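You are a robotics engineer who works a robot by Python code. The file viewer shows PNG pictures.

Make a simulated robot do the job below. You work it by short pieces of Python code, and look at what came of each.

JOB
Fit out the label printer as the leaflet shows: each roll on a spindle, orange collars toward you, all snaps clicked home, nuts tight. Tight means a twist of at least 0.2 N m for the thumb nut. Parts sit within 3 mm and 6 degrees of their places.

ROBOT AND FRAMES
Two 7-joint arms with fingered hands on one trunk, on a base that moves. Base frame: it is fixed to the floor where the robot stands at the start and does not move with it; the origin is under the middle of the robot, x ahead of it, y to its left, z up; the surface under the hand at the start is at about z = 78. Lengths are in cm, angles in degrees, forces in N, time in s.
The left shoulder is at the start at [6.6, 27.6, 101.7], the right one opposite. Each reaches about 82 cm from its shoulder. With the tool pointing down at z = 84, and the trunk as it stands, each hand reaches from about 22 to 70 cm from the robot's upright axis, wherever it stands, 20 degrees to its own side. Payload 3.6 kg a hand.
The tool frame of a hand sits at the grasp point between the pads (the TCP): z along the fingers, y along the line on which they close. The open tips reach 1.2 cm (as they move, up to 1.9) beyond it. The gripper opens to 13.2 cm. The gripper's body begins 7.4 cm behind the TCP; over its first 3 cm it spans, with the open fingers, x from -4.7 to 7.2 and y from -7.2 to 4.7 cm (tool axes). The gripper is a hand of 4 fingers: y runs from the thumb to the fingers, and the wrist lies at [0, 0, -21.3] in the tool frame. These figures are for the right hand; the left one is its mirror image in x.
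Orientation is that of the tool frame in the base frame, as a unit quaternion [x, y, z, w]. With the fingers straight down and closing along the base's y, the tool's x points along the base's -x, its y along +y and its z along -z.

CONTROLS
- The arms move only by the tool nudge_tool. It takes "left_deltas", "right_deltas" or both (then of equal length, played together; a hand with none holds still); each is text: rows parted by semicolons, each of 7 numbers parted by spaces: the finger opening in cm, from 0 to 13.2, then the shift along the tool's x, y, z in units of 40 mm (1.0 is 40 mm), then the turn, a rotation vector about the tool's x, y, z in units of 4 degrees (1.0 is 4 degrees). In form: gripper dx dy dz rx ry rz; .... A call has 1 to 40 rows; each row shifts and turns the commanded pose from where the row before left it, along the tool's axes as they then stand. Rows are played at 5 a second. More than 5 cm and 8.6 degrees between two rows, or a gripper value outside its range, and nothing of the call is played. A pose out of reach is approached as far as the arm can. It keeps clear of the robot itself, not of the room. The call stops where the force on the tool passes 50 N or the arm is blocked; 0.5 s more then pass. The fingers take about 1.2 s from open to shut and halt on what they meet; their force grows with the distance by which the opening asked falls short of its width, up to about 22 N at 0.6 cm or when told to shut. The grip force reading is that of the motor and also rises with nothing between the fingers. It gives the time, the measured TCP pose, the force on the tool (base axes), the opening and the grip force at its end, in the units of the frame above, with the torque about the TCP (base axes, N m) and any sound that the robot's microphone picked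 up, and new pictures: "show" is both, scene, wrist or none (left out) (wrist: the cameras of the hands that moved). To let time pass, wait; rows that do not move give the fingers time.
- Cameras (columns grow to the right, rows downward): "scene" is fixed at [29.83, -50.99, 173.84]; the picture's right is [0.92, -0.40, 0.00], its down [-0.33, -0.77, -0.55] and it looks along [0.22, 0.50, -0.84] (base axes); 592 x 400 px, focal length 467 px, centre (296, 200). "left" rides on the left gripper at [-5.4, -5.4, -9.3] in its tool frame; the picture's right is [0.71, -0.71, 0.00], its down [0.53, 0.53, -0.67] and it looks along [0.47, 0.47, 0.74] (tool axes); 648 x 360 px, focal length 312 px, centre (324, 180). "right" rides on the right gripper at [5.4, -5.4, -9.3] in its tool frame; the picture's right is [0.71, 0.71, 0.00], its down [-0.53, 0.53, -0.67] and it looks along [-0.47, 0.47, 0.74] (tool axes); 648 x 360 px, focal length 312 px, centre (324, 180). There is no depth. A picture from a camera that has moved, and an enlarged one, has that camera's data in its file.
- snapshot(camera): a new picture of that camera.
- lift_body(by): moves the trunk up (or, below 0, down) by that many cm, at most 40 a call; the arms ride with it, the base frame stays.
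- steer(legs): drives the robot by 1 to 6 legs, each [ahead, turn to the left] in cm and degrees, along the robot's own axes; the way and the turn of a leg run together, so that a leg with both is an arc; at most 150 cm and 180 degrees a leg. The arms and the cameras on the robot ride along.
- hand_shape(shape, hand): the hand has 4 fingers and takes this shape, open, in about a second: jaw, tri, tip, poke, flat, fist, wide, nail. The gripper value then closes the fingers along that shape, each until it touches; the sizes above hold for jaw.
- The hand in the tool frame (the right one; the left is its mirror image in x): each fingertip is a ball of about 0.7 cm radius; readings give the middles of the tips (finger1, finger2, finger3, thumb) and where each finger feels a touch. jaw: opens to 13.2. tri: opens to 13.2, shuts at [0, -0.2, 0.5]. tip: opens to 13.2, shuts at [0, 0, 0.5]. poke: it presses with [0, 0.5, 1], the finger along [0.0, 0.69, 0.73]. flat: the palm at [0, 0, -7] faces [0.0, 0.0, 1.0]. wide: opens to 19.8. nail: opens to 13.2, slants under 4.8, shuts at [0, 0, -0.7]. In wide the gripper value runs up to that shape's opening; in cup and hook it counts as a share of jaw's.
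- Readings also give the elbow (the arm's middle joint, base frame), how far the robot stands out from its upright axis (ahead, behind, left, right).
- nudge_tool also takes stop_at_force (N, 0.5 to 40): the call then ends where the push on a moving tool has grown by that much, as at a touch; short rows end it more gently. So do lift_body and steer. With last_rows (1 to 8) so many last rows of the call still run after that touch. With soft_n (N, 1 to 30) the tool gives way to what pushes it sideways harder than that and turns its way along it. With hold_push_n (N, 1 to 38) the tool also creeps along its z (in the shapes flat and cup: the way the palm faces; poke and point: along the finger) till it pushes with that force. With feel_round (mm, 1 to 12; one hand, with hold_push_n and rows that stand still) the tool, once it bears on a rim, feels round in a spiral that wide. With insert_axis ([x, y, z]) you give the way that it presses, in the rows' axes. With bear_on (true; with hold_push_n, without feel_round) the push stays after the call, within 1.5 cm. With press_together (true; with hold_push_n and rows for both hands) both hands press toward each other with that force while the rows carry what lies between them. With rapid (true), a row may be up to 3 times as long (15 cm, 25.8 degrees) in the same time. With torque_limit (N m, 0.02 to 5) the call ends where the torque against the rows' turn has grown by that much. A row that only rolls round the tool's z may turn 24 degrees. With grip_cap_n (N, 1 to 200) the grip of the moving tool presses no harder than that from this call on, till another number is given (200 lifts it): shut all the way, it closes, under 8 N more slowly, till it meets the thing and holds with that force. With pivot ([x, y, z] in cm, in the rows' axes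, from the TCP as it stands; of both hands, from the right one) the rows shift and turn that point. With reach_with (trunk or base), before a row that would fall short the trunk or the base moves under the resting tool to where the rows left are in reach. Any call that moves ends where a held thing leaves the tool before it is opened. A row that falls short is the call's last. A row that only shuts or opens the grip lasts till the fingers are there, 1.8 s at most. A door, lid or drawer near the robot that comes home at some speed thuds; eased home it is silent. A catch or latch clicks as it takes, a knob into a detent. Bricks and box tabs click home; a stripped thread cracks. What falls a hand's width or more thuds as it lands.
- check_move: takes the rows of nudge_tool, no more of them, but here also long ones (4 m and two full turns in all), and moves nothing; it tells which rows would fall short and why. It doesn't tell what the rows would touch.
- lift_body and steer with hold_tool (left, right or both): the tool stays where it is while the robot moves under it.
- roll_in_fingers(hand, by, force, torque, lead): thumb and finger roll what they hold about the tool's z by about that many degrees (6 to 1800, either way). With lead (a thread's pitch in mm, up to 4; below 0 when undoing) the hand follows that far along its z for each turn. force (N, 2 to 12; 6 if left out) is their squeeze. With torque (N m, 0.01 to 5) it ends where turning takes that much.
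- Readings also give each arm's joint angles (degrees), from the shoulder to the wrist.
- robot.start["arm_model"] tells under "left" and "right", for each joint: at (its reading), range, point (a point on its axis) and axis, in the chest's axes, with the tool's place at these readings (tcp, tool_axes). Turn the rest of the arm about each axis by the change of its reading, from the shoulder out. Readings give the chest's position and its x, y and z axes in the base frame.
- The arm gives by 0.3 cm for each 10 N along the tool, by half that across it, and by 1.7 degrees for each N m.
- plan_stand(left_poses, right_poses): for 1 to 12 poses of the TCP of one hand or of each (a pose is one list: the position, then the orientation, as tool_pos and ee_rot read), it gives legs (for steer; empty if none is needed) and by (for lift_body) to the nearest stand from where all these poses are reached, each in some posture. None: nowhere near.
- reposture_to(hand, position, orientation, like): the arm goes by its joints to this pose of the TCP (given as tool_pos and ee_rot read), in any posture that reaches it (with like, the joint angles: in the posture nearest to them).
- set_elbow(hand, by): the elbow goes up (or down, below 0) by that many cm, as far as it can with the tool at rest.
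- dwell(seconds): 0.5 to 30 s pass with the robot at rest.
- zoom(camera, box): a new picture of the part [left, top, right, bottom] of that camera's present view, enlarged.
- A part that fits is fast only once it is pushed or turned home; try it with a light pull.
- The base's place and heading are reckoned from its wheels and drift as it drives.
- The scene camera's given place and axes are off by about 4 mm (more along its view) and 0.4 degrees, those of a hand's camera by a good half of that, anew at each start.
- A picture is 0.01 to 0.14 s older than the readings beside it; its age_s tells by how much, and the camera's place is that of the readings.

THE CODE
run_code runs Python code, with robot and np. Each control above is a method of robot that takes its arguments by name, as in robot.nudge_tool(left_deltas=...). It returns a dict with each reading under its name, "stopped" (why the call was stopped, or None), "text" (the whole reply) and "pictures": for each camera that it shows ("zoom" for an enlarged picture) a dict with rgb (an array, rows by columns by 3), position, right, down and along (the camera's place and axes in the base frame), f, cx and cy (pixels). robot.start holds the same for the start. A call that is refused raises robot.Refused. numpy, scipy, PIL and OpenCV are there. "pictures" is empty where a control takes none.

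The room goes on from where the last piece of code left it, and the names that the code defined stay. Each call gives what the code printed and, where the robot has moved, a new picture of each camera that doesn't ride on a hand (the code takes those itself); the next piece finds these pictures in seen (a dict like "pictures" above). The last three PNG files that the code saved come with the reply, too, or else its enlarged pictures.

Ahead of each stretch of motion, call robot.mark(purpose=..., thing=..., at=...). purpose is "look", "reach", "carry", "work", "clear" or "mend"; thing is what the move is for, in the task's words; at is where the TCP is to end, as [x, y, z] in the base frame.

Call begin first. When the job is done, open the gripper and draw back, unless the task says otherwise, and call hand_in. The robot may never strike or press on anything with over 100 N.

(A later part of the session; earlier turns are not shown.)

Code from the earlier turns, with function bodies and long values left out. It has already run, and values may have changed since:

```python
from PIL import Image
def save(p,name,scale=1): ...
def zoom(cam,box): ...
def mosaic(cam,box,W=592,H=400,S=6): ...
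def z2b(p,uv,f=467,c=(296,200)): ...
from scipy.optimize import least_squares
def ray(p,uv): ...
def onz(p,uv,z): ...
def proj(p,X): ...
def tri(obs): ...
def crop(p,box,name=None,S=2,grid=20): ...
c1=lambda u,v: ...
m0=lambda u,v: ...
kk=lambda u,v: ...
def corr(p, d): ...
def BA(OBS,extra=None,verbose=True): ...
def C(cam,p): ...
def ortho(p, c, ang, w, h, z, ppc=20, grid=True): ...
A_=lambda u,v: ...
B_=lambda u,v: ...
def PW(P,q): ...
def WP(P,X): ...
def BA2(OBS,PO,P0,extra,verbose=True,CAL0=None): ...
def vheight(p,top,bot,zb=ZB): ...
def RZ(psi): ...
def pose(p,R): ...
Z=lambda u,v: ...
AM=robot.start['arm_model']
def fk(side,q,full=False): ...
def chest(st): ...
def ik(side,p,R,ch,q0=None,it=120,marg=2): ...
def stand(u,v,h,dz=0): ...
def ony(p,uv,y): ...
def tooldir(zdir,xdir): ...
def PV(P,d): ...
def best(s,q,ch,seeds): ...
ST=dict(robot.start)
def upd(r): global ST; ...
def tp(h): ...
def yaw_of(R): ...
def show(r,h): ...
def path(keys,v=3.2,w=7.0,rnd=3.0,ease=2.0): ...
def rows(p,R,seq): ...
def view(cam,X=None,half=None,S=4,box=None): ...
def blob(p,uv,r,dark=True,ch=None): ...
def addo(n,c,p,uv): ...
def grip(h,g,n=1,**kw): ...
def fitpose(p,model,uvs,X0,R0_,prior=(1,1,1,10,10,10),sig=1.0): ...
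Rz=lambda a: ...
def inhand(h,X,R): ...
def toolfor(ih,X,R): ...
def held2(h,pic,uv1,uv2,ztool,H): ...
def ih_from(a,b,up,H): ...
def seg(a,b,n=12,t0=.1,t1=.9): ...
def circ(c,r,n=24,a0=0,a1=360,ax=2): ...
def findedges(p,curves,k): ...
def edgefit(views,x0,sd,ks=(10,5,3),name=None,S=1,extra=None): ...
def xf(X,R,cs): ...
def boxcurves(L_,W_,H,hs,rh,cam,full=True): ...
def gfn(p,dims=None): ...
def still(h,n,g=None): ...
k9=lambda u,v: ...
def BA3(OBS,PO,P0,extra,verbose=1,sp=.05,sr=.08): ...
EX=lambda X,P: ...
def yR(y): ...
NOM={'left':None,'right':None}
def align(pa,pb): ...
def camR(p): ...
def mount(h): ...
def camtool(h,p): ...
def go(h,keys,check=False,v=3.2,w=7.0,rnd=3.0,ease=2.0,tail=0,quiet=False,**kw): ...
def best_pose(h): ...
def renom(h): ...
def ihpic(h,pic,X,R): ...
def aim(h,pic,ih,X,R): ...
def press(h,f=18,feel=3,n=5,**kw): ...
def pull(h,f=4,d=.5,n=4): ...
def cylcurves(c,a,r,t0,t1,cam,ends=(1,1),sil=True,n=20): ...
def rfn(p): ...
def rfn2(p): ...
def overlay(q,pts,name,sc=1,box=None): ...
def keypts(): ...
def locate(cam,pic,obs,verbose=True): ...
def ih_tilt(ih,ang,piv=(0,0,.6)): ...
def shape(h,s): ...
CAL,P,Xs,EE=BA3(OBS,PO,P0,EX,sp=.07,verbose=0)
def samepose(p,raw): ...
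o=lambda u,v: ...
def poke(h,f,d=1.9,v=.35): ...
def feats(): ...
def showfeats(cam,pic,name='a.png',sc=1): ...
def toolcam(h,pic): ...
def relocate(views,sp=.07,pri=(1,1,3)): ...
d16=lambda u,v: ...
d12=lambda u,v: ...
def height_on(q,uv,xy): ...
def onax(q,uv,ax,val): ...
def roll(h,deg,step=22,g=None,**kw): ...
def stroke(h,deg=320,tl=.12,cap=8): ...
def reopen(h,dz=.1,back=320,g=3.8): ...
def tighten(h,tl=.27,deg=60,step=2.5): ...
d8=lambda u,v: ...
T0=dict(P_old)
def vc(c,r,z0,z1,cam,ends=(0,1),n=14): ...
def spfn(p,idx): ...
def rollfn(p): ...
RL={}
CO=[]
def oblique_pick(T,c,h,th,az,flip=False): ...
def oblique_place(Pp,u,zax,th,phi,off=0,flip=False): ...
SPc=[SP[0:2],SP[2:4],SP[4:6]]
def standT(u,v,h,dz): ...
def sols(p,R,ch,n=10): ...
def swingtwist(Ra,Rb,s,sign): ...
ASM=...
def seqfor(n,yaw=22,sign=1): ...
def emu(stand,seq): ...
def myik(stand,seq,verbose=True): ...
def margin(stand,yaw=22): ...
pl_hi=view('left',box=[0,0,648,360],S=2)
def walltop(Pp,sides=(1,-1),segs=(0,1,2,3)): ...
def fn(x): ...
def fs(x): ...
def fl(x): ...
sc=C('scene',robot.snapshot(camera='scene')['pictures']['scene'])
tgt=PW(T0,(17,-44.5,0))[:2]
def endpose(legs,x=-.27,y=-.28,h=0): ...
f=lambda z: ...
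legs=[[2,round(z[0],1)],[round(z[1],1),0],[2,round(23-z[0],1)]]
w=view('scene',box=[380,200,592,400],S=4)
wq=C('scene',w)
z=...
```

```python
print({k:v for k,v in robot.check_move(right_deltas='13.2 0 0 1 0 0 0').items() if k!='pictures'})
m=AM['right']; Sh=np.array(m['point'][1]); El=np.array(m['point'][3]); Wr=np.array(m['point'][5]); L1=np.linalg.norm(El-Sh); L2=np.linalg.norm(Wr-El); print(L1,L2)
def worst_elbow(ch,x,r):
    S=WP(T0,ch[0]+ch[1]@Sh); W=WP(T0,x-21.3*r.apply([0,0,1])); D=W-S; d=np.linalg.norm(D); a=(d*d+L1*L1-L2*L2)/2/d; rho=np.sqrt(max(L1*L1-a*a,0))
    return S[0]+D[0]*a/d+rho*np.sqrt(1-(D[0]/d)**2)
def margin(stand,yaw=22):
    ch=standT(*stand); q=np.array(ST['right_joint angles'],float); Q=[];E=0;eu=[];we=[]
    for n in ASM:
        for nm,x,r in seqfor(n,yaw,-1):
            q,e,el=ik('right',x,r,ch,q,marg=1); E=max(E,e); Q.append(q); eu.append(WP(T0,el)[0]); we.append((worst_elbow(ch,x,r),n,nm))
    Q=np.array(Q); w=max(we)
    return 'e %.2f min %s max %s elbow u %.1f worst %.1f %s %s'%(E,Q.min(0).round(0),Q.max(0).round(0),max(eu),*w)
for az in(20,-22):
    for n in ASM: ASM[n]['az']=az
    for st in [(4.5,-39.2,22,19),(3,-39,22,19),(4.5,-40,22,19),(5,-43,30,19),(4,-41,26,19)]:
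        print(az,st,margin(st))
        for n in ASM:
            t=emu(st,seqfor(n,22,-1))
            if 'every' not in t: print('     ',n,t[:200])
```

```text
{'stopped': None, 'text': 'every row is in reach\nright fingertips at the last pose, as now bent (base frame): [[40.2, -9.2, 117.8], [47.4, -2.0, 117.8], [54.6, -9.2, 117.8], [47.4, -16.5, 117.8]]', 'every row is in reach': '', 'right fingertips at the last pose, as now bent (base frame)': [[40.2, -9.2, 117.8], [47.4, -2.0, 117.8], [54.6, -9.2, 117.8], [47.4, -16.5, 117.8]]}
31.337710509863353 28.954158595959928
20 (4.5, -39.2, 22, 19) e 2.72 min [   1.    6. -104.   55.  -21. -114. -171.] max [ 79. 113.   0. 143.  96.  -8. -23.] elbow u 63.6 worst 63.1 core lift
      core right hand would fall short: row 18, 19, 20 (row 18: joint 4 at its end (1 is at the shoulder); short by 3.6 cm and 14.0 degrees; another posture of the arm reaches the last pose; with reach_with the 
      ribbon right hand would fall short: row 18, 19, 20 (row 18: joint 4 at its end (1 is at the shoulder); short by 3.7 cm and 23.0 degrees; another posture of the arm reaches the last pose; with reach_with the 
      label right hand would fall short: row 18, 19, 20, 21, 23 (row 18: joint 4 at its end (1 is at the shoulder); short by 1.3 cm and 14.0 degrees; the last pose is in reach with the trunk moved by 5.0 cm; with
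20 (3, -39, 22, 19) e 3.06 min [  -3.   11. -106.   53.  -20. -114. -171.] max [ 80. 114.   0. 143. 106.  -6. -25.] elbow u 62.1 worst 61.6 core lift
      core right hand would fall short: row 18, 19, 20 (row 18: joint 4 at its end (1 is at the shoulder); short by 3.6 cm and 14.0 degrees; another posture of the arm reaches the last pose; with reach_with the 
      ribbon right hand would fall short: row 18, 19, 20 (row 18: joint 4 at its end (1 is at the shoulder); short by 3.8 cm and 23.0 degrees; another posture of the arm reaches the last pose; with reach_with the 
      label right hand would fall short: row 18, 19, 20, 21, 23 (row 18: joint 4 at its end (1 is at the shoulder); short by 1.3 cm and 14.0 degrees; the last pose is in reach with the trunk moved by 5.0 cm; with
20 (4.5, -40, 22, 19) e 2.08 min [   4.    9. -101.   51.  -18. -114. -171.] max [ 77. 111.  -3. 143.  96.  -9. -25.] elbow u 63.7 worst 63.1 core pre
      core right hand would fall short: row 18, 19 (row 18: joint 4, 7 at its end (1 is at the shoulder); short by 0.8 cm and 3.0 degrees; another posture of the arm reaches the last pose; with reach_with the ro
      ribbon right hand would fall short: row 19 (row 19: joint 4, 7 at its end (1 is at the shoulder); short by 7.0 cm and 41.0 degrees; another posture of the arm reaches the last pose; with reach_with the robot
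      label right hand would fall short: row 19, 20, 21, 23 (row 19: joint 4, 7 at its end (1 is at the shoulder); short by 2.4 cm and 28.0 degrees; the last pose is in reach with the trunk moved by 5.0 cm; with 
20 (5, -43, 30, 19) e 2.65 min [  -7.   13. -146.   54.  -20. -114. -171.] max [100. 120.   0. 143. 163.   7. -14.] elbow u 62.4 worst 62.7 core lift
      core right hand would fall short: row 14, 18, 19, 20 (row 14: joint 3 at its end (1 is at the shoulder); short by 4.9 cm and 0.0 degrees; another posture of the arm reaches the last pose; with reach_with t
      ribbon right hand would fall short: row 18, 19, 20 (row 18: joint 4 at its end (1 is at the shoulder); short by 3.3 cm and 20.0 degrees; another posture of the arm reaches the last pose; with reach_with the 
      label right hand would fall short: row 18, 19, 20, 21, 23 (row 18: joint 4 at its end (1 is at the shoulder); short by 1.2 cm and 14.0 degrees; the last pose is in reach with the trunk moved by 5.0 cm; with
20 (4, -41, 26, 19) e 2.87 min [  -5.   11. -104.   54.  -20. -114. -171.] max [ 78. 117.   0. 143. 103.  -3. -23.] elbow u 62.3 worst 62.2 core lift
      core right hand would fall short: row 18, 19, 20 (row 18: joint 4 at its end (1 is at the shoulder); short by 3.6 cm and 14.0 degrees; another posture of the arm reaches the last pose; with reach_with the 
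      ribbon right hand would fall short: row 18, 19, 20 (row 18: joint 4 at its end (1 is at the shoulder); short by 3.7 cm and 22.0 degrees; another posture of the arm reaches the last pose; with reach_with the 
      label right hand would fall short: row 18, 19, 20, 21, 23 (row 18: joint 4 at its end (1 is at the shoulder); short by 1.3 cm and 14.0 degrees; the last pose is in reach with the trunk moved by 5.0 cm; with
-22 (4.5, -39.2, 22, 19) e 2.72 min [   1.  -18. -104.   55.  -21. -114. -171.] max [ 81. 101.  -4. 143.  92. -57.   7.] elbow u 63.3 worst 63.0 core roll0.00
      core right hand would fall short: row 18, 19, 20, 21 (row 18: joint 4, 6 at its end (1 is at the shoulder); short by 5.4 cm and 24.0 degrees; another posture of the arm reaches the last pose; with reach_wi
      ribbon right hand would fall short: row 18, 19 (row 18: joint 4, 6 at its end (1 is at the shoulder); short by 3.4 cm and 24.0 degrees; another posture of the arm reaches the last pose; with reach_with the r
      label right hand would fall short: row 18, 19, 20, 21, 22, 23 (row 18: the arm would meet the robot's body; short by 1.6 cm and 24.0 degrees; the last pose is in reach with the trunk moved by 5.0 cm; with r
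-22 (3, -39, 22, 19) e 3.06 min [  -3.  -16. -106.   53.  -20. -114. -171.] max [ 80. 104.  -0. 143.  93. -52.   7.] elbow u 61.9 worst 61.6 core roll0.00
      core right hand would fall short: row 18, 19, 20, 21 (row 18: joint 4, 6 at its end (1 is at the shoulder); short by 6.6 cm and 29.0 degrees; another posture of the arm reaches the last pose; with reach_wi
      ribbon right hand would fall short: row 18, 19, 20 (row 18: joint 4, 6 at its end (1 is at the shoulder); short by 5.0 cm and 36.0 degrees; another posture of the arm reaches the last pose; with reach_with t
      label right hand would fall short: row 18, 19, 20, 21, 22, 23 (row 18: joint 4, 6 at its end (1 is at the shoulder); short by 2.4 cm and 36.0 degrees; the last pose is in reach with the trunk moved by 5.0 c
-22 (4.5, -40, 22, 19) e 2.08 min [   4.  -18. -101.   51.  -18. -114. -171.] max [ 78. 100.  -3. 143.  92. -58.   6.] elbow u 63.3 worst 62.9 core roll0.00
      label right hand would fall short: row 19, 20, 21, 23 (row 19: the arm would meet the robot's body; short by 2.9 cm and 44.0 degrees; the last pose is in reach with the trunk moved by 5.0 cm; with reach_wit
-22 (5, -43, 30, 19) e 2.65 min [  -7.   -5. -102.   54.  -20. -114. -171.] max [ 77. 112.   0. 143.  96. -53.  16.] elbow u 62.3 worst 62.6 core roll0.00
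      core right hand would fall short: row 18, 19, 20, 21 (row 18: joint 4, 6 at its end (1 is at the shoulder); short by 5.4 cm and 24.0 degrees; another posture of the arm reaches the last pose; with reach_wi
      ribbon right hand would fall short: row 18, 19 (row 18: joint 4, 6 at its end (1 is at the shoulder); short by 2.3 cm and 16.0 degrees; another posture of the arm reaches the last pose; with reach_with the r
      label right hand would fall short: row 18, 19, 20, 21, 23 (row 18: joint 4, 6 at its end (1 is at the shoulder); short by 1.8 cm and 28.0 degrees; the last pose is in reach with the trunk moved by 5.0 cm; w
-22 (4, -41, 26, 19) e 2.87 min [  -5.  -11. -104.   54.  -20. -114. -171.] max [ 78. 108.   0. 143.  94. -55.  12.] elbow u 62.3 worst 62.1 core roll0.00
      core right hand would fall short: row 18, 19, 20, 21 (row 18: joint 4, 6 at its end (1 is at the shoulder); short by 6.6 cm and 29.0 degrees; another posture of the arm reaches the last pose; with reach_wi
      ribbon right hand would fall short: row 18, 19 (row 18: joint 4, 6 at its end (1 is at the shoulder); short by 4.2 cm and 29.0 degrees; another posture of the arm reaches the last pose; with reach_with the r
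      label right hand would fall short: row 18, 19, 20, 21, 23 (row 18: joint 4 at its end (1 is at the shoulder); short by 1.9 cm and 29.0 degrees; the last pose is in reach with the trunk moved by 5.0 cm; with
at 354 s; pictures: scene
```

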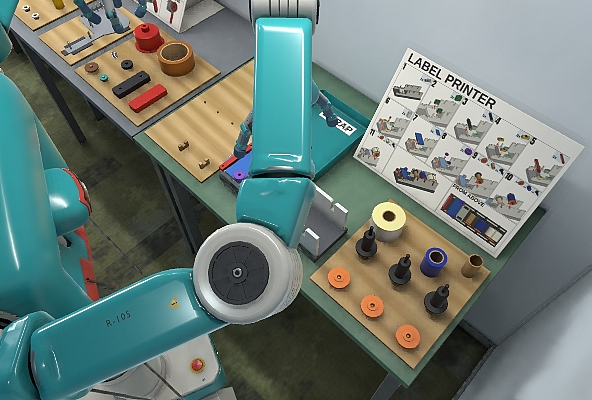

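```python
ASM['core']['phi']=-12; ASM['ribbon']['phi']=7; ASM['label']['phi']=45
def seqfor(n,yaw=22,sign=-1,bow=7):
    a=ASM[n]; r=RL[n][:2]; s=SPc[a['k']]; c=CO[a['k']][:2]; R=RZ(yaw); X=lambda xy,z:np.r_[xy,z]
    pp,Rp=oblique_pick(T0,s,a['h'],a['th'],a['az']); pl,Rl=oblique_place(P,P[a['u']],a['zax'],a['th'],a['phi'])
    out=[('abv',X(r,90),R),('grip',X(r,84.2),R),('lift',X(r,97),R),('absp',X(s,97),R),('dn',X(s,87),R),('up',X(s,93),R),('abco',X(c,86),R),('co',X(c,80.5),R),('lco',X(c,93),R),('absp',X(s,93),R),('press',X(s,88.5),R),('up',X(s,94),R),
      ('pre',pp-6*Rp.apply([0,0,1]),Rp),('pick',pp,Rp),('lift',pp+[0,0,5],Rp)]
    A=pp+[0,0,12]; B=pl+[0,0,8]; V=PV(P,(0,1,0))
    for t in(0,.2,.4,.6,.8,1): out.append(('roll%.2f'%t,A+(B-A)*t+(V*bow+[0,0,3])*np.sin(np.pi*t),swingtwist(Rp,Rl,t,sign)[0]))
    f=np.radians(a['phi']); rh=PV(P,(np.sin(f),0,np.cos(f)))
    out+=[('hover',pl+[0,0,4],Rl),('place',pl,Rl),('back',pl+6*rh-1*V,Rl)]
    return out
for az in(20,):
    for n in ASM: ASM[n]['az']=az
    for st in [(4.5,-40,22,19),(4.5,-42,22,19),(4.5,-41,22,23),(3,-41,22,21),(6,-42,22,21),(5,-45,30,21),(4,-40,22,26)]:
        print(az,st,margin(st))
        for n in ASM:
            t=emu(st,seqfor(n,22,-1))
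            if 'every' not in t: print('     ',n,t[:150])
Image.fromarray(crop(pl_hi,(0,0,1296,720),S=1.2,grid=50)).save('a.png')
```

```text
20 (4.5, -40, 22, 19) e 18.94 min [  16.  -22. -146.   51. -163. -113. -171.] max [169. 109. -46. 143.  92.  74. -55.] elbow u 63.5 worst 63.1 core roll0.00
20 (4.5, -42, 22, 19) e 19.23 min [  19.  -22. -146.   39. -163. -109. -171.] max [167. 105. -46. 143.  91.  73. -57.] elbow u 63.3 worst 63.1 core pre
20 (4.5, -41, 22, 23) e 20.42 min [  13.  -22. -146.   38. -163. -109. -171.] max [162. 102. -50. 143.  88.  75. -56.] elbow u 63.6 worst 63.1 core roll0.00
20 (3, -41, 22, 21) e 19.75 min [  16.  -22. -146.   38. -163. -111. -171.] max [164. 105. -46. 143.  93.  78. -59.] elbow u 61.9 worst 61.6 core roll0.00
20 (6, -42, 22, 21) e 19.88 min [  17.  -22. -146.   39. -163. -107. -171.] max [164. 101. -50. 143.  89.  71. -54.] elbow u 65.0 worst 64.6 core pre
20 (5, -45, 30, 21) e 19.11 min [  -9.  -22. -146.   40. -163. -111. -171.] max [166. 113. -35. 143.  94. 101. -42.] elbow u 62.7 worst 62.7 core pre
20 (4, -40, 22, 26) e 21.47 min [   9.  -22. -146.   35. -163. -109. -171.] max [158. 100. -50. 143.  87.  78. -56.] elbow u 63.2 worst 62.6 core roll0.00
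at 354 s; pictures: scene, a.png
```

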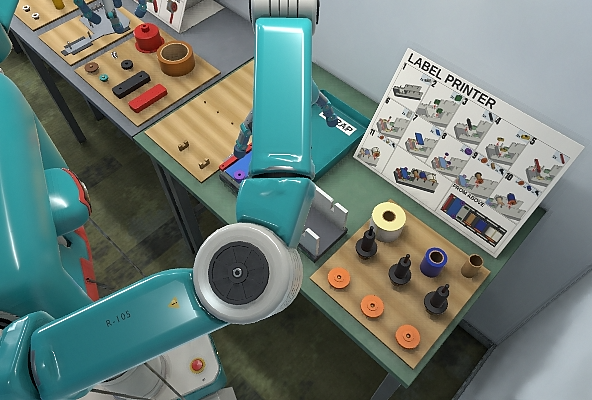

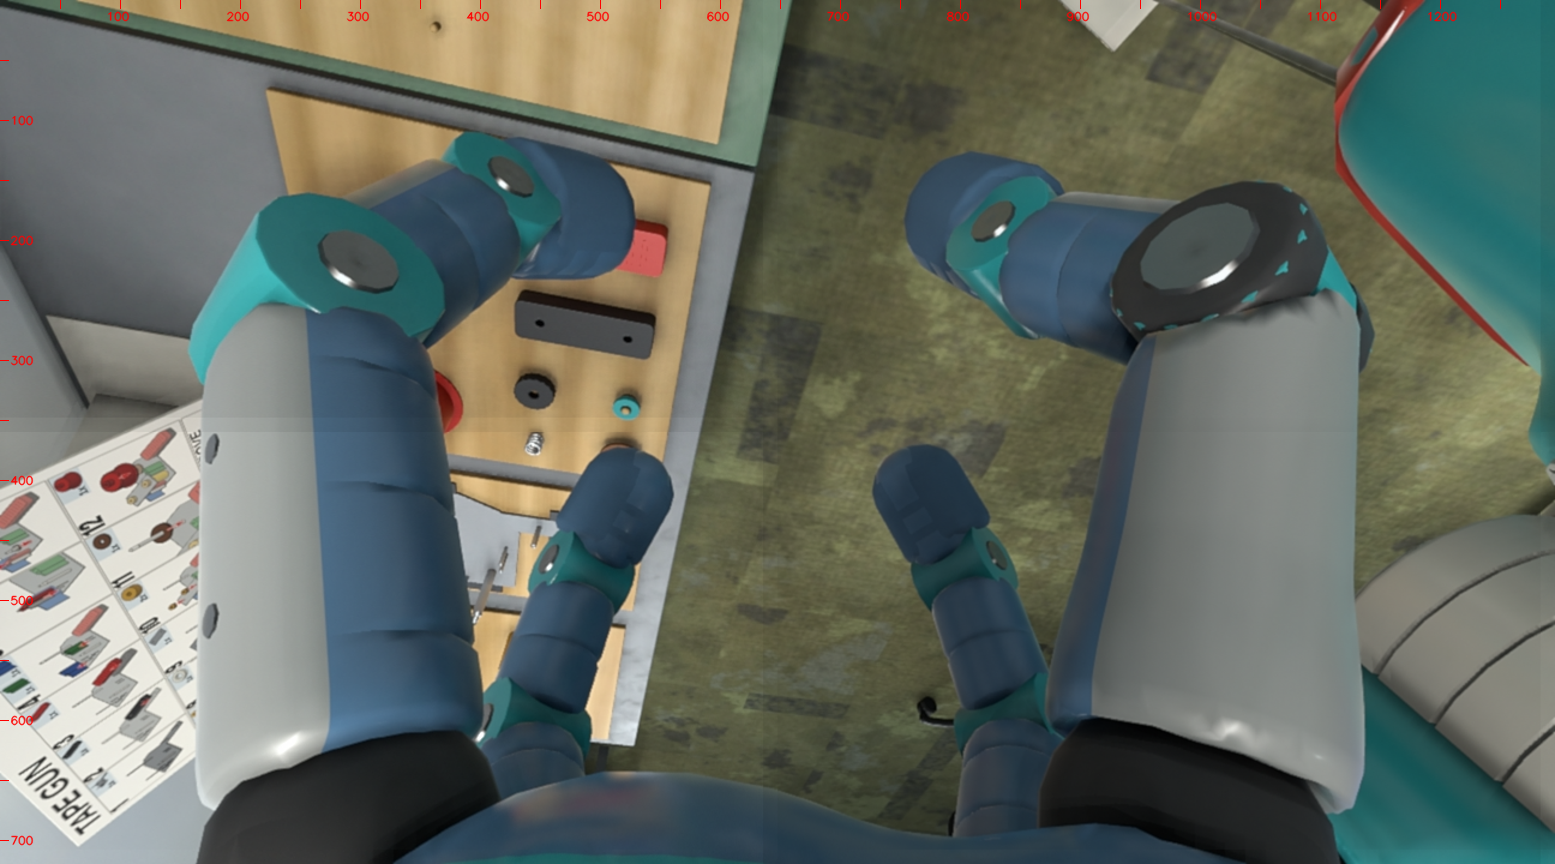

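```python
tq=toolcam('left',pl_hi)
def pin(n,f):
    g=lambda x:np.r_[proj(tq,[-x[0],-x[1],x[2]])-np.array(n)/1.2,proj(tq,[-x[1],x[0],x[2]])-np.array(f)/1.2]
    s=least_squares(g,[4,.8,-1]); return s.x,s.fun.round(1)
print('DIP',pin((510,177),(548,558)),'PIP',pin((359,261),(485,722)))
overlay(tq,np.vstack([circ([-3.62,-.04,.51],.7,24,ax=a) for a in(0,1,2)]+[circ([0,3.6,.46],.7,24,ax=a) for a in(0,1,2)]),'a.png')
def myik2(stand,n,pr=True,yaw=22):
    ch=standT(*stand); q=np.array(ST['right_joint angles'],float)
    for nm,x,r in seqfor(n,yaw):
        q,e,el=ik('right',x,r,ch,q,marg=1)
        if pr and nm in('grip','co','pre','pick','roll0.20','roll0.40','roll0.60','roll0.80','roll1.00','hover','place','back'): print('  %-9s'%nm,q.round(0),'e %.2f'%e,'elbow',WP(T0,el).round(0))
for n in ASM: print(n); myik2((4.5,-42,22,19),n)
```

```text
DIP (array([ 4.891,  0.709, -0.924]), array([ 0.3, -0.4,  0.5,  0.7])) PIP (array([ 5.516,  0.731, -3.685]), array([-0.4,  0.6, -0.7, -1.1]))
core
  grip      [ 62.  48. -61.  39.  82. -78. -89.] e 0.01 elbow [ 49. -12. 112.]
  co        [ 34.  82. -61. 105.  77. -63. -57.] e 0.01 elbow [ 62. -28. 116.]
  pre       [ 19. 102. -53. 115.  76. -13. -76.] e 0.02 elbow [ 63. -35. 124.]
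  pick      [ 21.  89. -52. 106.  68. -19. -75.] e 0.01 elbow [ 63. -33. 117.]
  roll0.20  [ 38.  91. -46. 123.  58. -45. -85.] e 0.02 elbow [ 63. -30. 121.]
  roll0.40  [  51.   75.  -54.  127.   43.  -65. -104.] e 0.01 elbow [ 59. -22. 117.]
  roll0.60  [  63.   59.  -67.  129.   33.  -83. -123.] e 0.00 elbow [ 53. -15. 115.]
  roll0.80  [  74.   40.  -81.  127.   29.  -98. -141.] e 0.00 elbow [ 43.  -9. 115.]
  roll1.00  [  84.   18.  -92.  117.   35. -109. -158.] e 0.01 elbow [ 31.  -6. 116.]
  hover     [  81.   16.  -97.  114.   31. -106. -157.] e 0.00 elbow [ 30.  -7. 114.]
  place     [  77.   14. -101.  109.   27. -103. -155.] e 0.00 elbow [ 30.  -7. 111.]
  back      [  82.   14.  -94.  115.   33. -109. -157.] e 0.01 elbow [ 29.  -7. 114.]
ribbon
  grip      [ 55.  58. -61.  72.  80. -78. -66.] e 0.01 elbow [ 54. -16. 112.]
  co        [ 39.  74. -63. 113.  69. -70. -40.] e 0.01 elbow [ 60. -25. 113.]
  pre       [ 22.  94. -51. 127.  42. -30. -41.] e 0.01 elbow [ 63. -33. 120.]
  pick      [ 25.  81. -53. 117.  40. -33. -46.] e 0.00 elbow [ 62. -30. 114.]
  roll0.20  [ 46.  84. -53. 127.  52. -51. -73.] e 0.01 elbow [ 61. -26. 119.]
  roll0.40  [ 56.  74. -60. 127.  44. -61. -95.] e 0.00 elbow [ 59. -21. 118.]
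  roll0.60  [  64.   65.  -70.  130.   35.  -70. -115.] e 0.00 elbow [ 55. -16. 117.]
  roll0.80  [  71.   54.  -81.  133.   26.  -82. -132.] e 0.00 elbow [ 50. -12. 117.]
  roll1.00  [  78.   38.  -94.  134.   22.  -96. -148.] e 0.00 elbow [ 42.  -8. 116.]
  hover     [  74.   36.  -98.  130.   16.  -94. -146.] e 0.00 elbow [ 41.  -8. 114.]
  place     [  71.   33. -102.  125.   10.  -92. -145.] e 0.00 elbow [ 41.  -9. 111.]
  back      [  76.   37.  -97.  135.   18.  -97. -146.] e 0.01 elbow [ 42.  -8. 115.]
label
  grip      [ 62.  45. -66.  74.  76. -80. -50.] e 0.01 elbow [ 47. -12. 111.]
  co        [ 46.  62. -68. 116.  64. -77. -26.] e 0.01 elbow [ 56. -20. 110.]
  pre       [ 35.  80. -58. 134.  35. -51. -31.] e 0.00 elbow [ 62. -27. 115.]
  pick      [ 36.  70. -61. 123.  31. -50. -34.] e 0.02 elbow [ 59. -25. 110.]
  roll0.20  [ 53.  77. -60. 128.  47. -53. -60.] e 0.01 elbow [ 60. -23. 118.]
  roll0.40  [ 57.  75. -65. 127.  40. -48. -81.] e 0.01 elbow [ 59. -21. 118.]
  roll0.60  [ 57.  74. -71. 130.  26. -46. -96.] e 0.00 elbow [ 59. -21. 117.]
  roll0.80  [  54.   72.  -77.  135.    6.  -49. -110.] e 0.00 elbow [ 58. -21. 116.]
  roll1.00  [  50.   68.  -86.  140.  -16.  -57. -126.] e 0.00 elbow [ 58. -21. 112.]
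  hover     [  45.   65.  -87.  135.  -23.  -55. -124.] e 0.01 elbow [ 57. -21. 110.]
  place     [  41.   61.  -88.  128.  -29.  -52. -122.] e 0.01 elbow [ 57. -22. 107.]
  back      [  42.   74.  -87.  137.  -28.  -49. -120.] e 0.02 elbow [ 60. -25. 112.]
at 354 s; pictures: a.png
```

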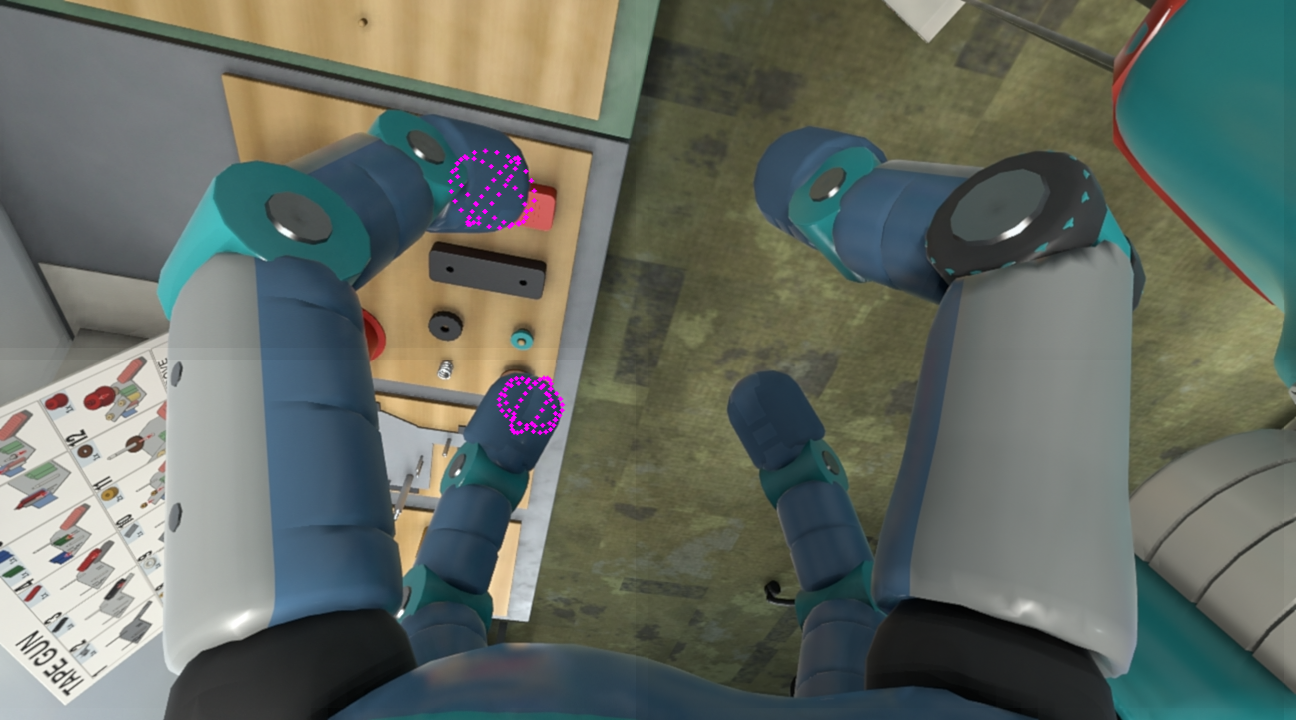

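```python
tgt=PW(T0,(4.0,-41.3,0))[:2]
f=lambda z:np.array(endpose([[3,z[0]],[z[1],0],[3,22-z[0]]])[:2])-tgt
z=least_squares(f,[-30,8]).x; legs=[[3,round(float(z[0]),1)],[round(float(z[1]),1),0],[3,round(float(22-z[0]),1)]]; print(legs,endpose(legs))
robot.mark(purpose='reach',thing='cardboard core',at=[82.7,-27.1,84.0])
r=upd(robot.steer(legs=legs)); print(r['text'])
pr1=view('right',box=[0,0,648,360],S=2); save(pr1,'a.png')
```

```text
[[3, -26.6], [7.3, 0], [3, 48.6]] (np.float64(12.059237447167352), np.float64(-4.349427631926118), 22.0)
time: 359.5
left_tool_pos: [30.72, 33.31, 121.91]
left_ee_rot: [-0.105, 0.995, 0.0, 0.001]
left_contact_force: [-0.3, -0.6, 0.0]
left_ft_torque: [0.01, 0.03, 0.03]
left_finger_gap: 5.98
left_finger_force: 0.0
left_shape: jaw
left_fingertips: [[-3.62, -0.04, 0.51], [-0.04, 3.59, 0.46], [3.7, -0.02, 0.59], [0.09, -3.62, 0.48]]
left_joint angles: [85.9, 80.5, -37.4, 120.4, -55.6, 115.3, -29.3]
left_elbow: [12.15, 50.8, 129.46]
right_tool_pos: [60.84, 3.35, 122.14]
right_ee_rot: [-0.193, 0.981, 0.0, -0.001]
right_contact_force: [-0.7, -0.3, 0.6]
right_ft_torque: [0.02, 0.01, -0.01]
right_finger_gap: 13.18
right_finger_force: 0.1
right_shape: jaw
right_fingertips: [[7.17, -0.08, 0.53], [0.02, 7.11, 0.49], [-7.17, 0.09, 0.39], [0.06, -7.31, 0.49]]
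right_joint angles: [103.1, 33.8, -54.5, 72.4, 99.9, -115.2, -24.9]
right_elbow: [56.62, -22.5, 130.95]
trunk travel left (down, up): [-46.5, 21.1]
robot x, y, heading: [13.35, -6.19, 22.2]
stands out: [55.5, 26.0, 60.2, 38.8]
chest position: [13.67, -6.0, 118.77]
chest axes: [[0.9259, 0.3773, -0.018], [-0.3773, 0.9261, -0.0001], [0.0166, 0.0069, 0.9998]]
at 359 s; pictures: scene, a.png
```

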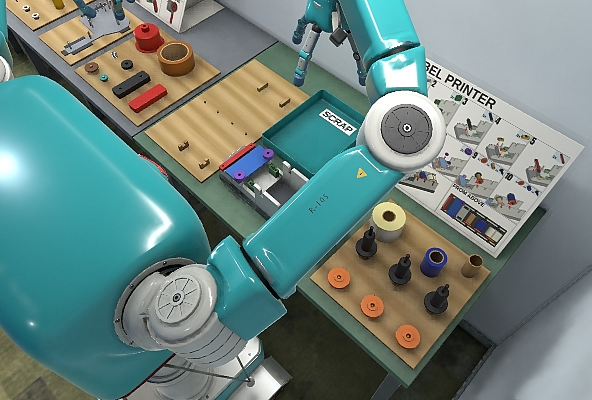

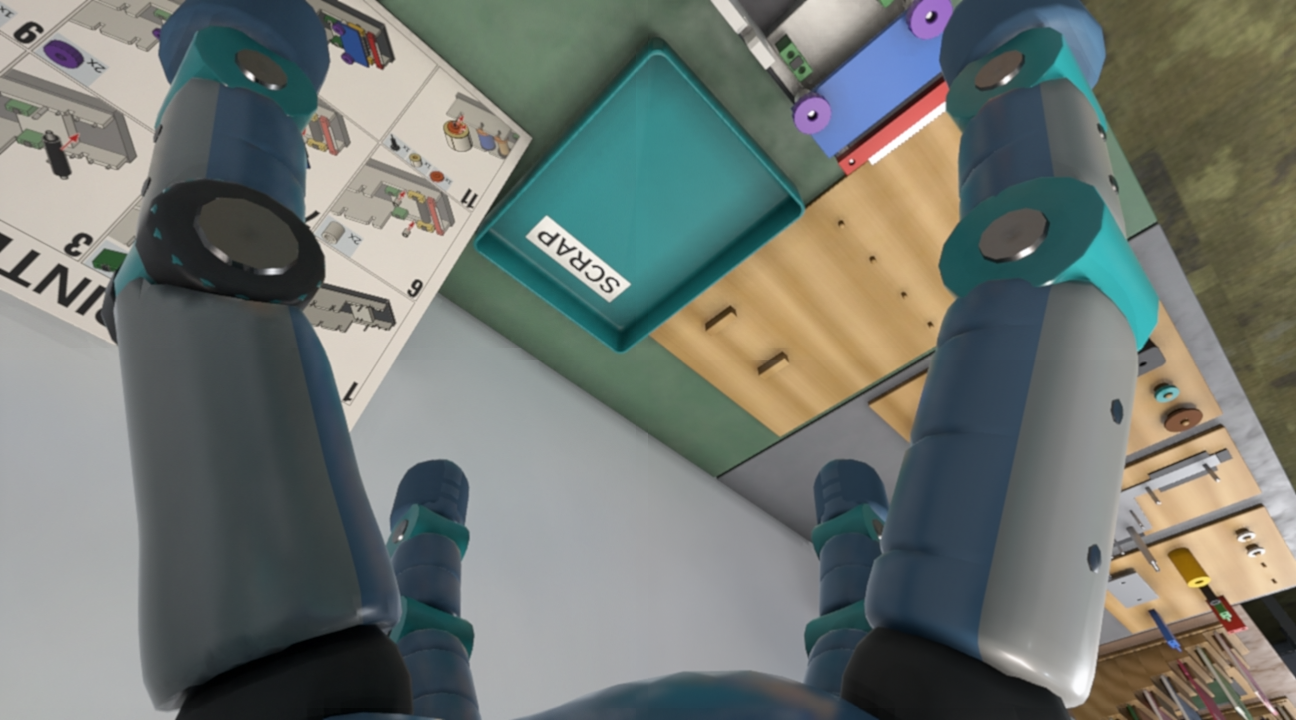

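```python
print(WP(T0,[13.35,-6.19,0]))
pr2=view('right',box=[330,0,500,110],S=5); ff=showfeats('right',pr2,'a.png',1.5)
```

```text
[  6.213 -40.775   0.   ]
{'stud+': [378.0, 282.0], 'stud-': [669.0, 39.0], 'cap1+': [442.0, 358.0], 'cap2+': [399.0, 302.0], 'g1+': [355.0, 176.0], 'g2+': [327.0, 139.0], 'bar+': [481.0, 407.0], 'cap1-': [718.0, 141.0], 'cap2-': [678.0, 73.0], 'bar-': [753.0, 200.0]}
at 359 s; pictures: a.png
```

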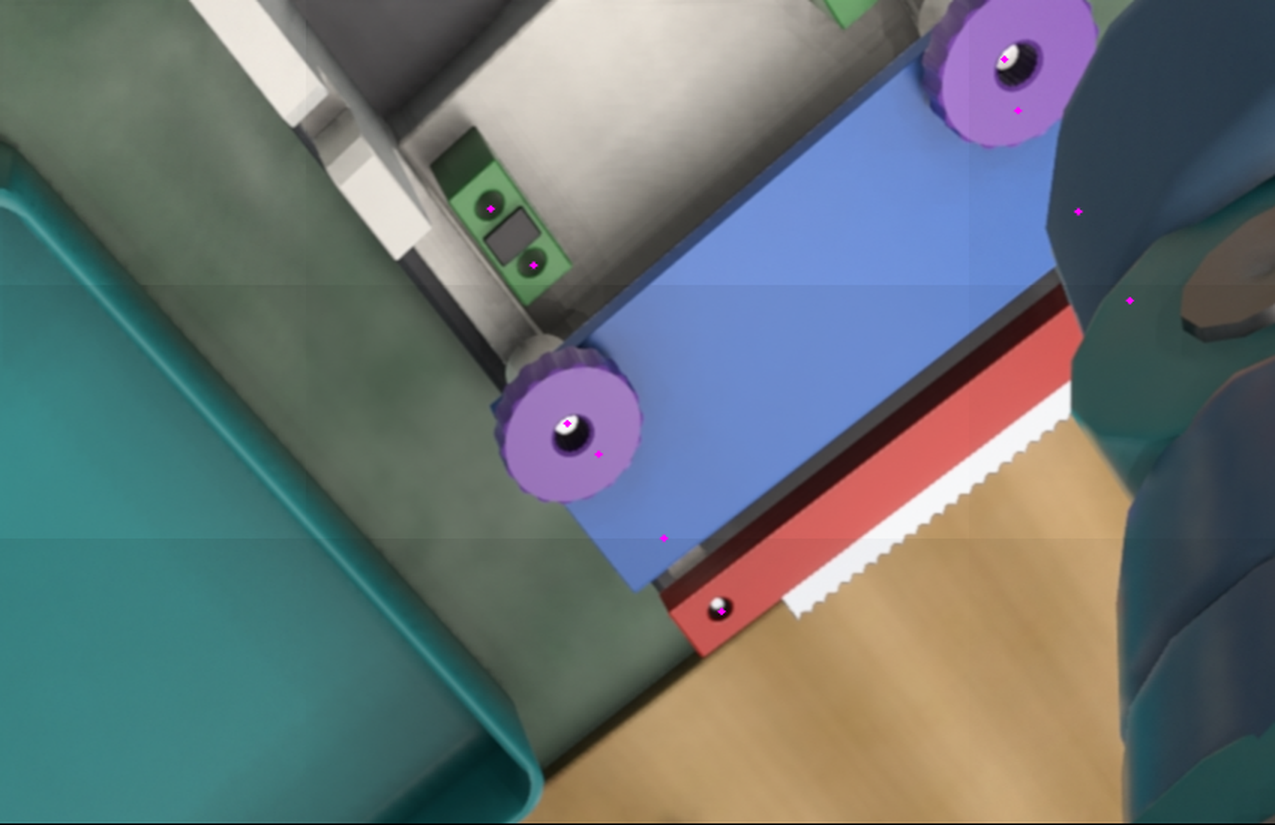

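```python
renom('right'); renom('left')
def elb(): return WP(T0,ST['right_elbow']).round(1)
def predict(poses):
    ch=chest(ST); q=np.array(ST['right_joint angles'],float)
    for x,r in poses:
        q,e,el=ik('right',x,r,ch,q,marg=.5); print('   ',q.round(0),'e %.2f'%e,'elbow',WP(T0,el).round(1),'worst %.1f'%worst_elbow(ch,x,r))
c=RL['core'][:2]
robot.mark(purpose='reach',thing='cardboard core',at=[*map(float,c),84.0])
keys=[(np.r_[c[0]-4,c[1]+4,99],RZ(22),6.5),(np.r_[c,89.5],RZ(22),5.2)]
predict([(k[0],k[1]) for k in keys]+[(np.r_[c,84],RZ(22))])
go('right',keys,check=True)
go('right',keys,v=3.6); print('elbow',elb())
pc=view('right',box=[164,20,484,260],S=3); save(pc,'a.png')
```

```text
[ 68.  62. -57.  74.  86. -94. -65.] e 0.01 elbow [ 55.6 -13.8 118.7] worst 55.4
    [ 63.  56. -60.  55.  82. -83. -80.] e 0.01 elbow [ 53.8 -12.8 114.4] worst 53.3
    [ 59.  51. -61.  49.  81. -78. -82.] e 0.00 elbow [ 52.3 -12.4 111.8] worst 51.5
18 rows: every row is in reach
t 363.8 stop None | pos [ 82.65 -27.31  89.54] uv [51.136 16.693] yaw 22.26 z [-0.002 -0.    -1.   ] F [0.7, 0.3, 0.5] T [-0.03, -0.02, 0.02] gap 5.15 gf 0.0
   > right joints allow a turn about the tool's z of: [250.0, -90.0]
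   err [-0.036 -0.156  0.115] [-0.032  0.096  0.274] rows 17 q [68.8, 58.8, -75.0, 56.8, 93.3, -77.2, -78.9]
elbow [ 54.3 -12.3 117.6]
at 364 s; pictures: scene, a.png
```

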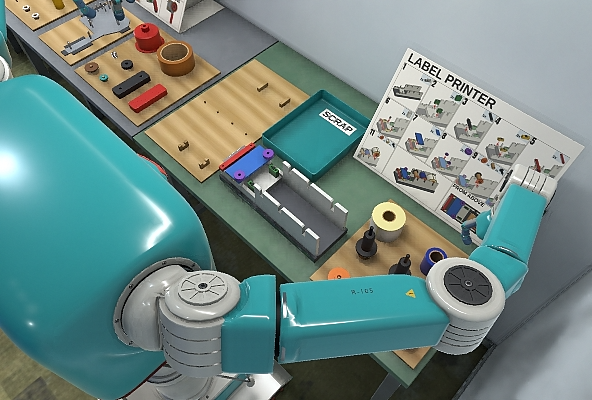

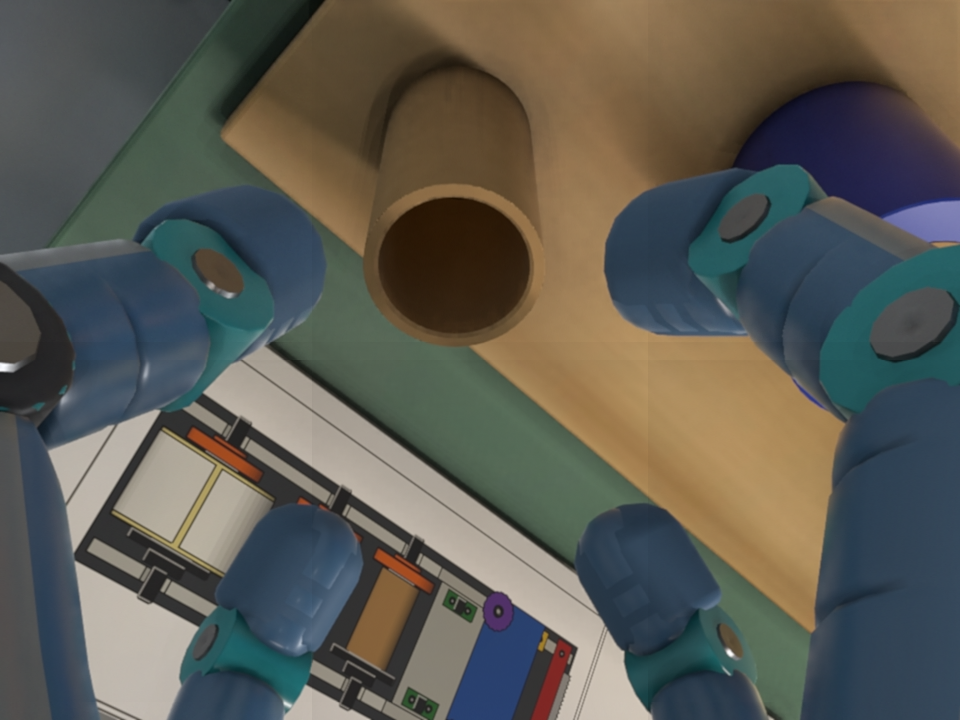

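```python
q=C('right',pc); c0=onz(q,(455,265),84.5); print(c0)
def f(x): return [circ(x[:3],x[3],40),circ(x[:3],x[4],40)]
x,sd,m,fr=edgefit([(q,f)],[c0[0],c0[1],84.5,1.55,1.3],[1,1,.1,.05,.05],ks=(8,4,3),name='a.png',S=3); print(x,sd,m,fr)
t,Rt=camtool('right',pc); print('tool by picture',t,'core in tool',Rt.inv().apply(x[:3]-t),'NOM',NOM['right'][0])
```

```text
[ 82.952 -27.012  84.5  ]
[ 83.003 -26.957  84.511   1.573   1.31 ] [0.025 0.05  0.101 0.012 0.01 ] 0.48699201887415955 0.975
tool by picture [ 82.666 -27.182  89.691] core in tool [-0.406  0.081  5.179] NOM [ 82.672 -27.184  89.569]
at 364 s; pictures: a.png
```

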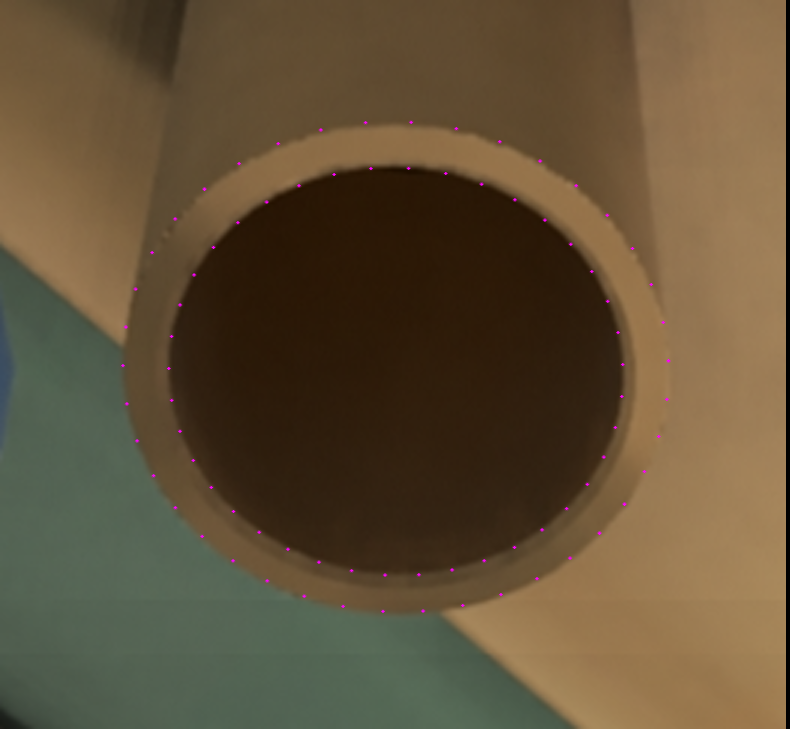

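```python
cc=x[:2].copy(); RL['core'][:2]=cc
go('right',[(np.r_[cc,87.5],RZ(22),4.8),(np.r_[cc,84.0],RZ(22),4.2)],v=2.2,rnd=1)
grip('right',0,2,grip_cap_n=10); print('elbow',elb())
pc=view('right',box=[224,40,424,260],S=4); save(pc,'a.png')
```

```text
t 365.3 stop None | pos [ 82.9  -26.95  83.98] uv [50.888 17.054] yaw 21.68 z [-0.002 -0.    -1.   ] F [0.9, -0.7, -0.3] T [-0.01, -0.01, 0.0] gap 4.25 gf 0.1
   > right joints allow a turn about the tool's z of: [250.0, -90.0]
   err [-0.036  0.004  0.012] [-0.048  0.128 -0.301] rows 5 q [64.6, 52.6, -74.7, 48.4, 91.9, -72.8, -82.0]
t 366.8 stop None | pos [ 82.9  -26.97  83.99] uv [50.907 17.047] yaw 21.68 z [-0.002 -0.    -1.   ] F [-0.4, -0.2, 0.4] T [0.0, -0.01, -0.01] gap 2.64 gf 9.5
   > left_mean force: [-0.01, -0.1, 0.15]
   > right_mean force: [0.15, -0.2, 0.19]
   > right_touch: [[1.52, 0.02, 0.53], [0.03, 1.56, 0.37], [-1.52, -0.01, 0.4], [-0.03, -1.34, 0.52]]
   > right joints allow a turn about the tool's z of: [250.0, -90.0]
   tips [[1.89, 0.0, 0.52], [0.02, 2.05, 0.46], [-1.95, 0.05, 0.34], [0.02, -1.77, 0.56]]
elbow [ 52.5 -11.6 113.7]
at 367 s; pictures: scene, a.png
```

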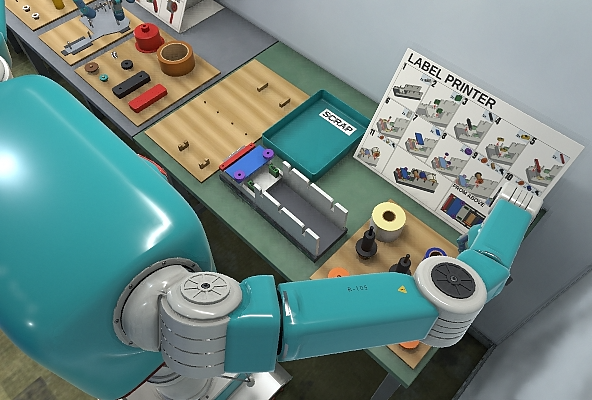

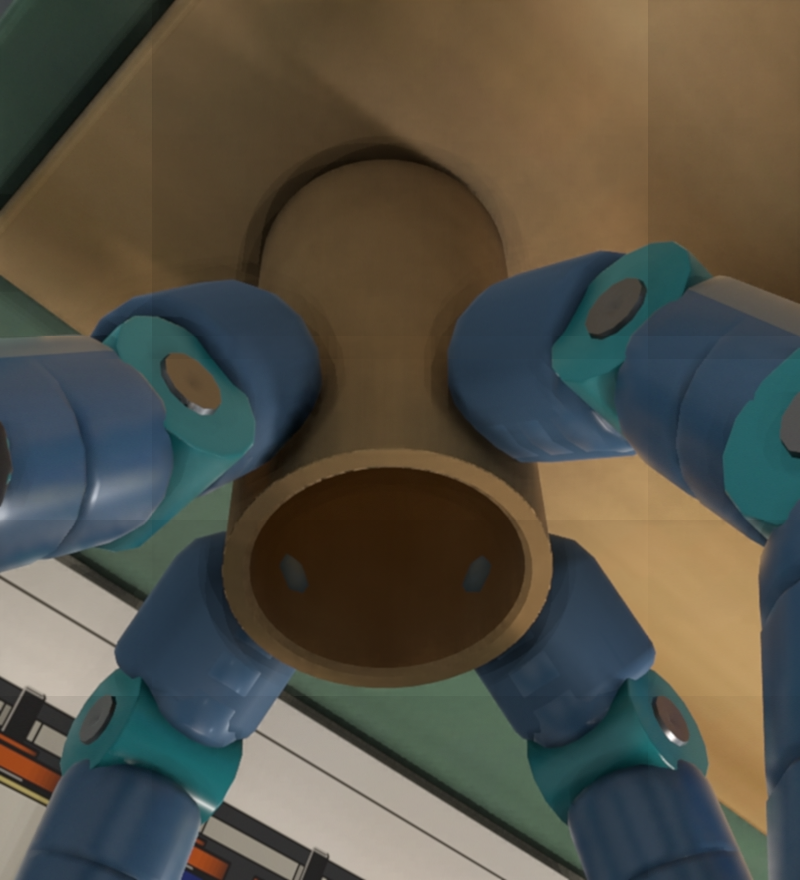

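```python
U=PV(T0,(1,0,0)); V=PV(T0,(0,1,0))
s3=SPc[2]+[.3,.05]
robot.mark(purpose='carry',thing='cardboard core',at=[*map(float,s3),87.1])
keys=[(np.r_[cc,89.0],RZ(22),0),(np.r_[cc,95.5]-3*V,RZ(22),0),(np.r_[s3,97.2]+2.5*V,RZ(22),0)]
predict([(k[0],k[1]) for k in keys]+[(np.r_[s3,87],RZ(22))])
go('right',keys,v=2.8,grip_cap_n=5); print('elbow',elb(),ST['right_fingertips'])
pc=view('right',box=[224,0,424,240],S=4); save(pc,'a.png')
```

```text
[ 68.  57. -74.  54.  93. -77. -80.] e 0.01 elbow [ 53.5 -12.1 116.5] worst 52.9
    [ 71.  67. -73.  70.  94. -82. -73.] e 0.00 elbow [ 57.  -15.  120.4] worst 56.7
    [ 69.  80. -71.  92.  95. -81. -63.] e 0.00 elbow [ 60.9 -20.4 122.7] worst 60.8
    [ 59.  78. -76.  94.  89. -68. -61.] e 0.00 elbow [ 61.3 -20.9 119. ] worst 61.0
t 369.3 stop None | pos [ 73.36 -29.92  97.29] uv [50.279  7.081] yaw 22.26 z [ 0.  0. -1.] F [-0.2, 0.1, -0.2] T [-0.01, -0.03, -0.01] gap 2.61 gf 5.1
   > right_touch: [[1.55, -0.08, 0.51], [-0.01, 1.57, 0.53], [-1.65, 0.0, 0.47], [0.02, -1.43, 0.54]]
   > right joints allow a turn about the tool's z of: [230.0, -110.0]
   err [-0.181  0.017  0.076] [-0.026  0.01   0.259] rows 9 q [68.4, 80.6, -71.1, 92.9, 95.3, -81.1, -63.1]
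elbow [ 60.7 -20.8 122.8] [[1.89, 0.0, 0.52], [-0.02, 2.12, 0.52], [-1.93, 0.03, 0.53], [0.02, -1.77, 0.56]]
at 369 s; pictures: scene, a.png
```

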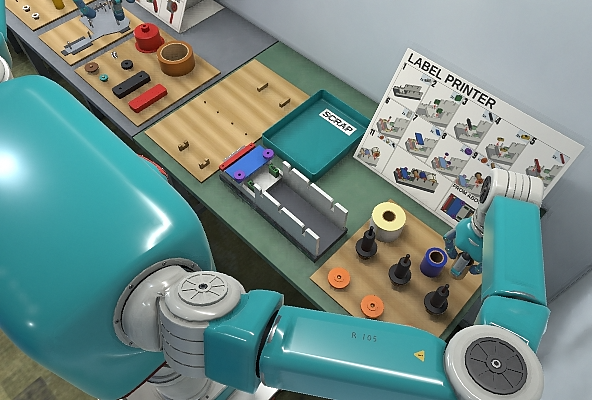

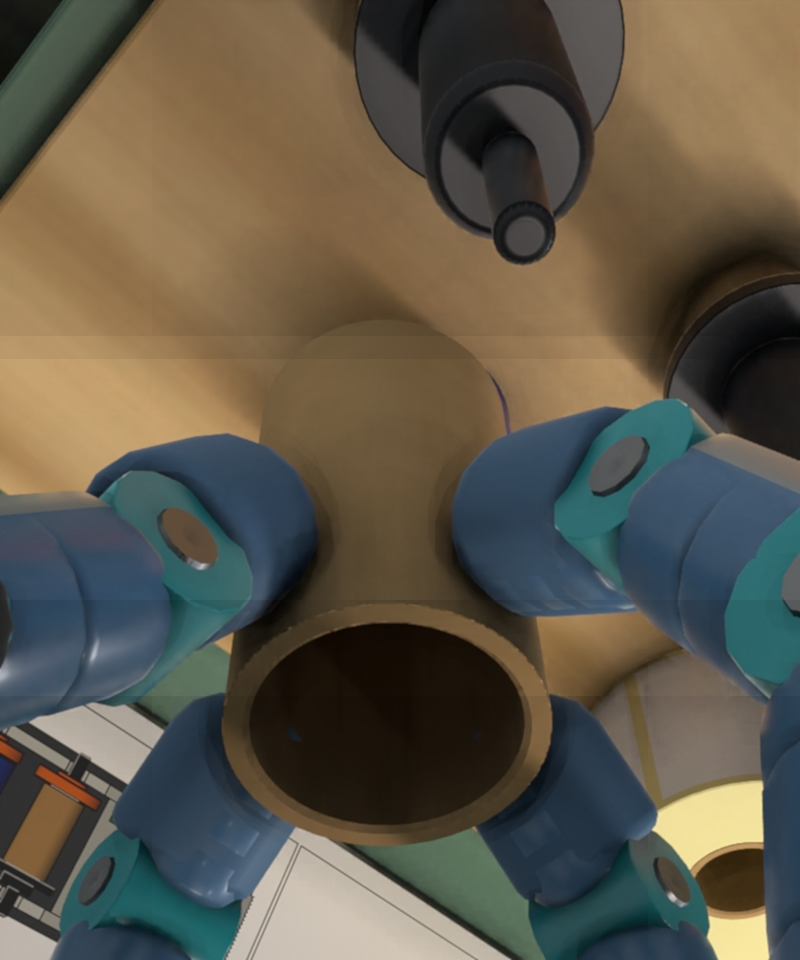

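```python
q=C('right',pc); cam=q['position']
print(onz(q,(524,238),90.7),onz(q,(511,155),87.7),onz(q,(490,55),82.08))
s0=onz(q,(524,238),90.7)
def fsp(x):
    c=x[:2]
    return [circ([*c,x[2]],x[3],24),circ([*c,x[4]],x[5],30,70,390),circ([*c,82.08],2.4,14,-110,-30),circ([*c,82.08],2.4,12,110,170)]
xs,sd,m,fr=edgefit([(q,fsp)],[s0[0],s0[1],90.7,.26,87.7,.97],[1,1,.3,.05,.3,.1],ks=(10,5,3),name='a.png',S=3); print(xs,sd,m,fr)
t,Rt=camtool('right',pc)
def fco(x):
    top=x[:3]; a=np.array([x[3],x[4],1.]); a/=np.linalg.norm(a)
    cs=cylcurves(top,a,1.57,-5.5,0,cam,(1,1),sil=False,n=16); cs[0]=cs[0][5:-5]
    return cs+cylcurves(top,a,1.31,-5.5,0,cam,(0,1),sil=False,n=16)+cylcurves(top,a,1.57,-4.9,-3.4,cam,(0,0),n=6)
t0=t+Rt.apply([0,.15,-.5])
xc,sd,m,fr=edgefit([(q,fco)],[*t0,0,0],[.5,.5,.3,.05,.05],ks=(12,6,3),name='b.png',S=2); print(xc,sd,m,fr,'tool',t,'top in tool',Rt.inv().apply(xc[:3]-t),'tilt deg',np.degrees(xc[3:]))
```

```text
[ 71.095 -30.699  90.7  ] [ 71.037 -30.75   87.7  ] [ 71.05  -30.699  82.08 ]
[ 71.079 -30.696  90.795   0.297  87.697   1.007] [0.005 0.017 0.048 0.006 0.054 0.004] 0.16043520499810182 0.8375
[ 73.254 -29.975  98.208  -0.034  -0.041] [0.009 0.015 0.016 0.002 0.002] 0.40132490532239967 0.7857142857142857 tool [ 73.439 -29.805  97.263] top in tool [ 0.236 -0.087 -0.945] tilt deg [-1.963 -2.322]
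at 369 s; pictures: a.png, b.png
```

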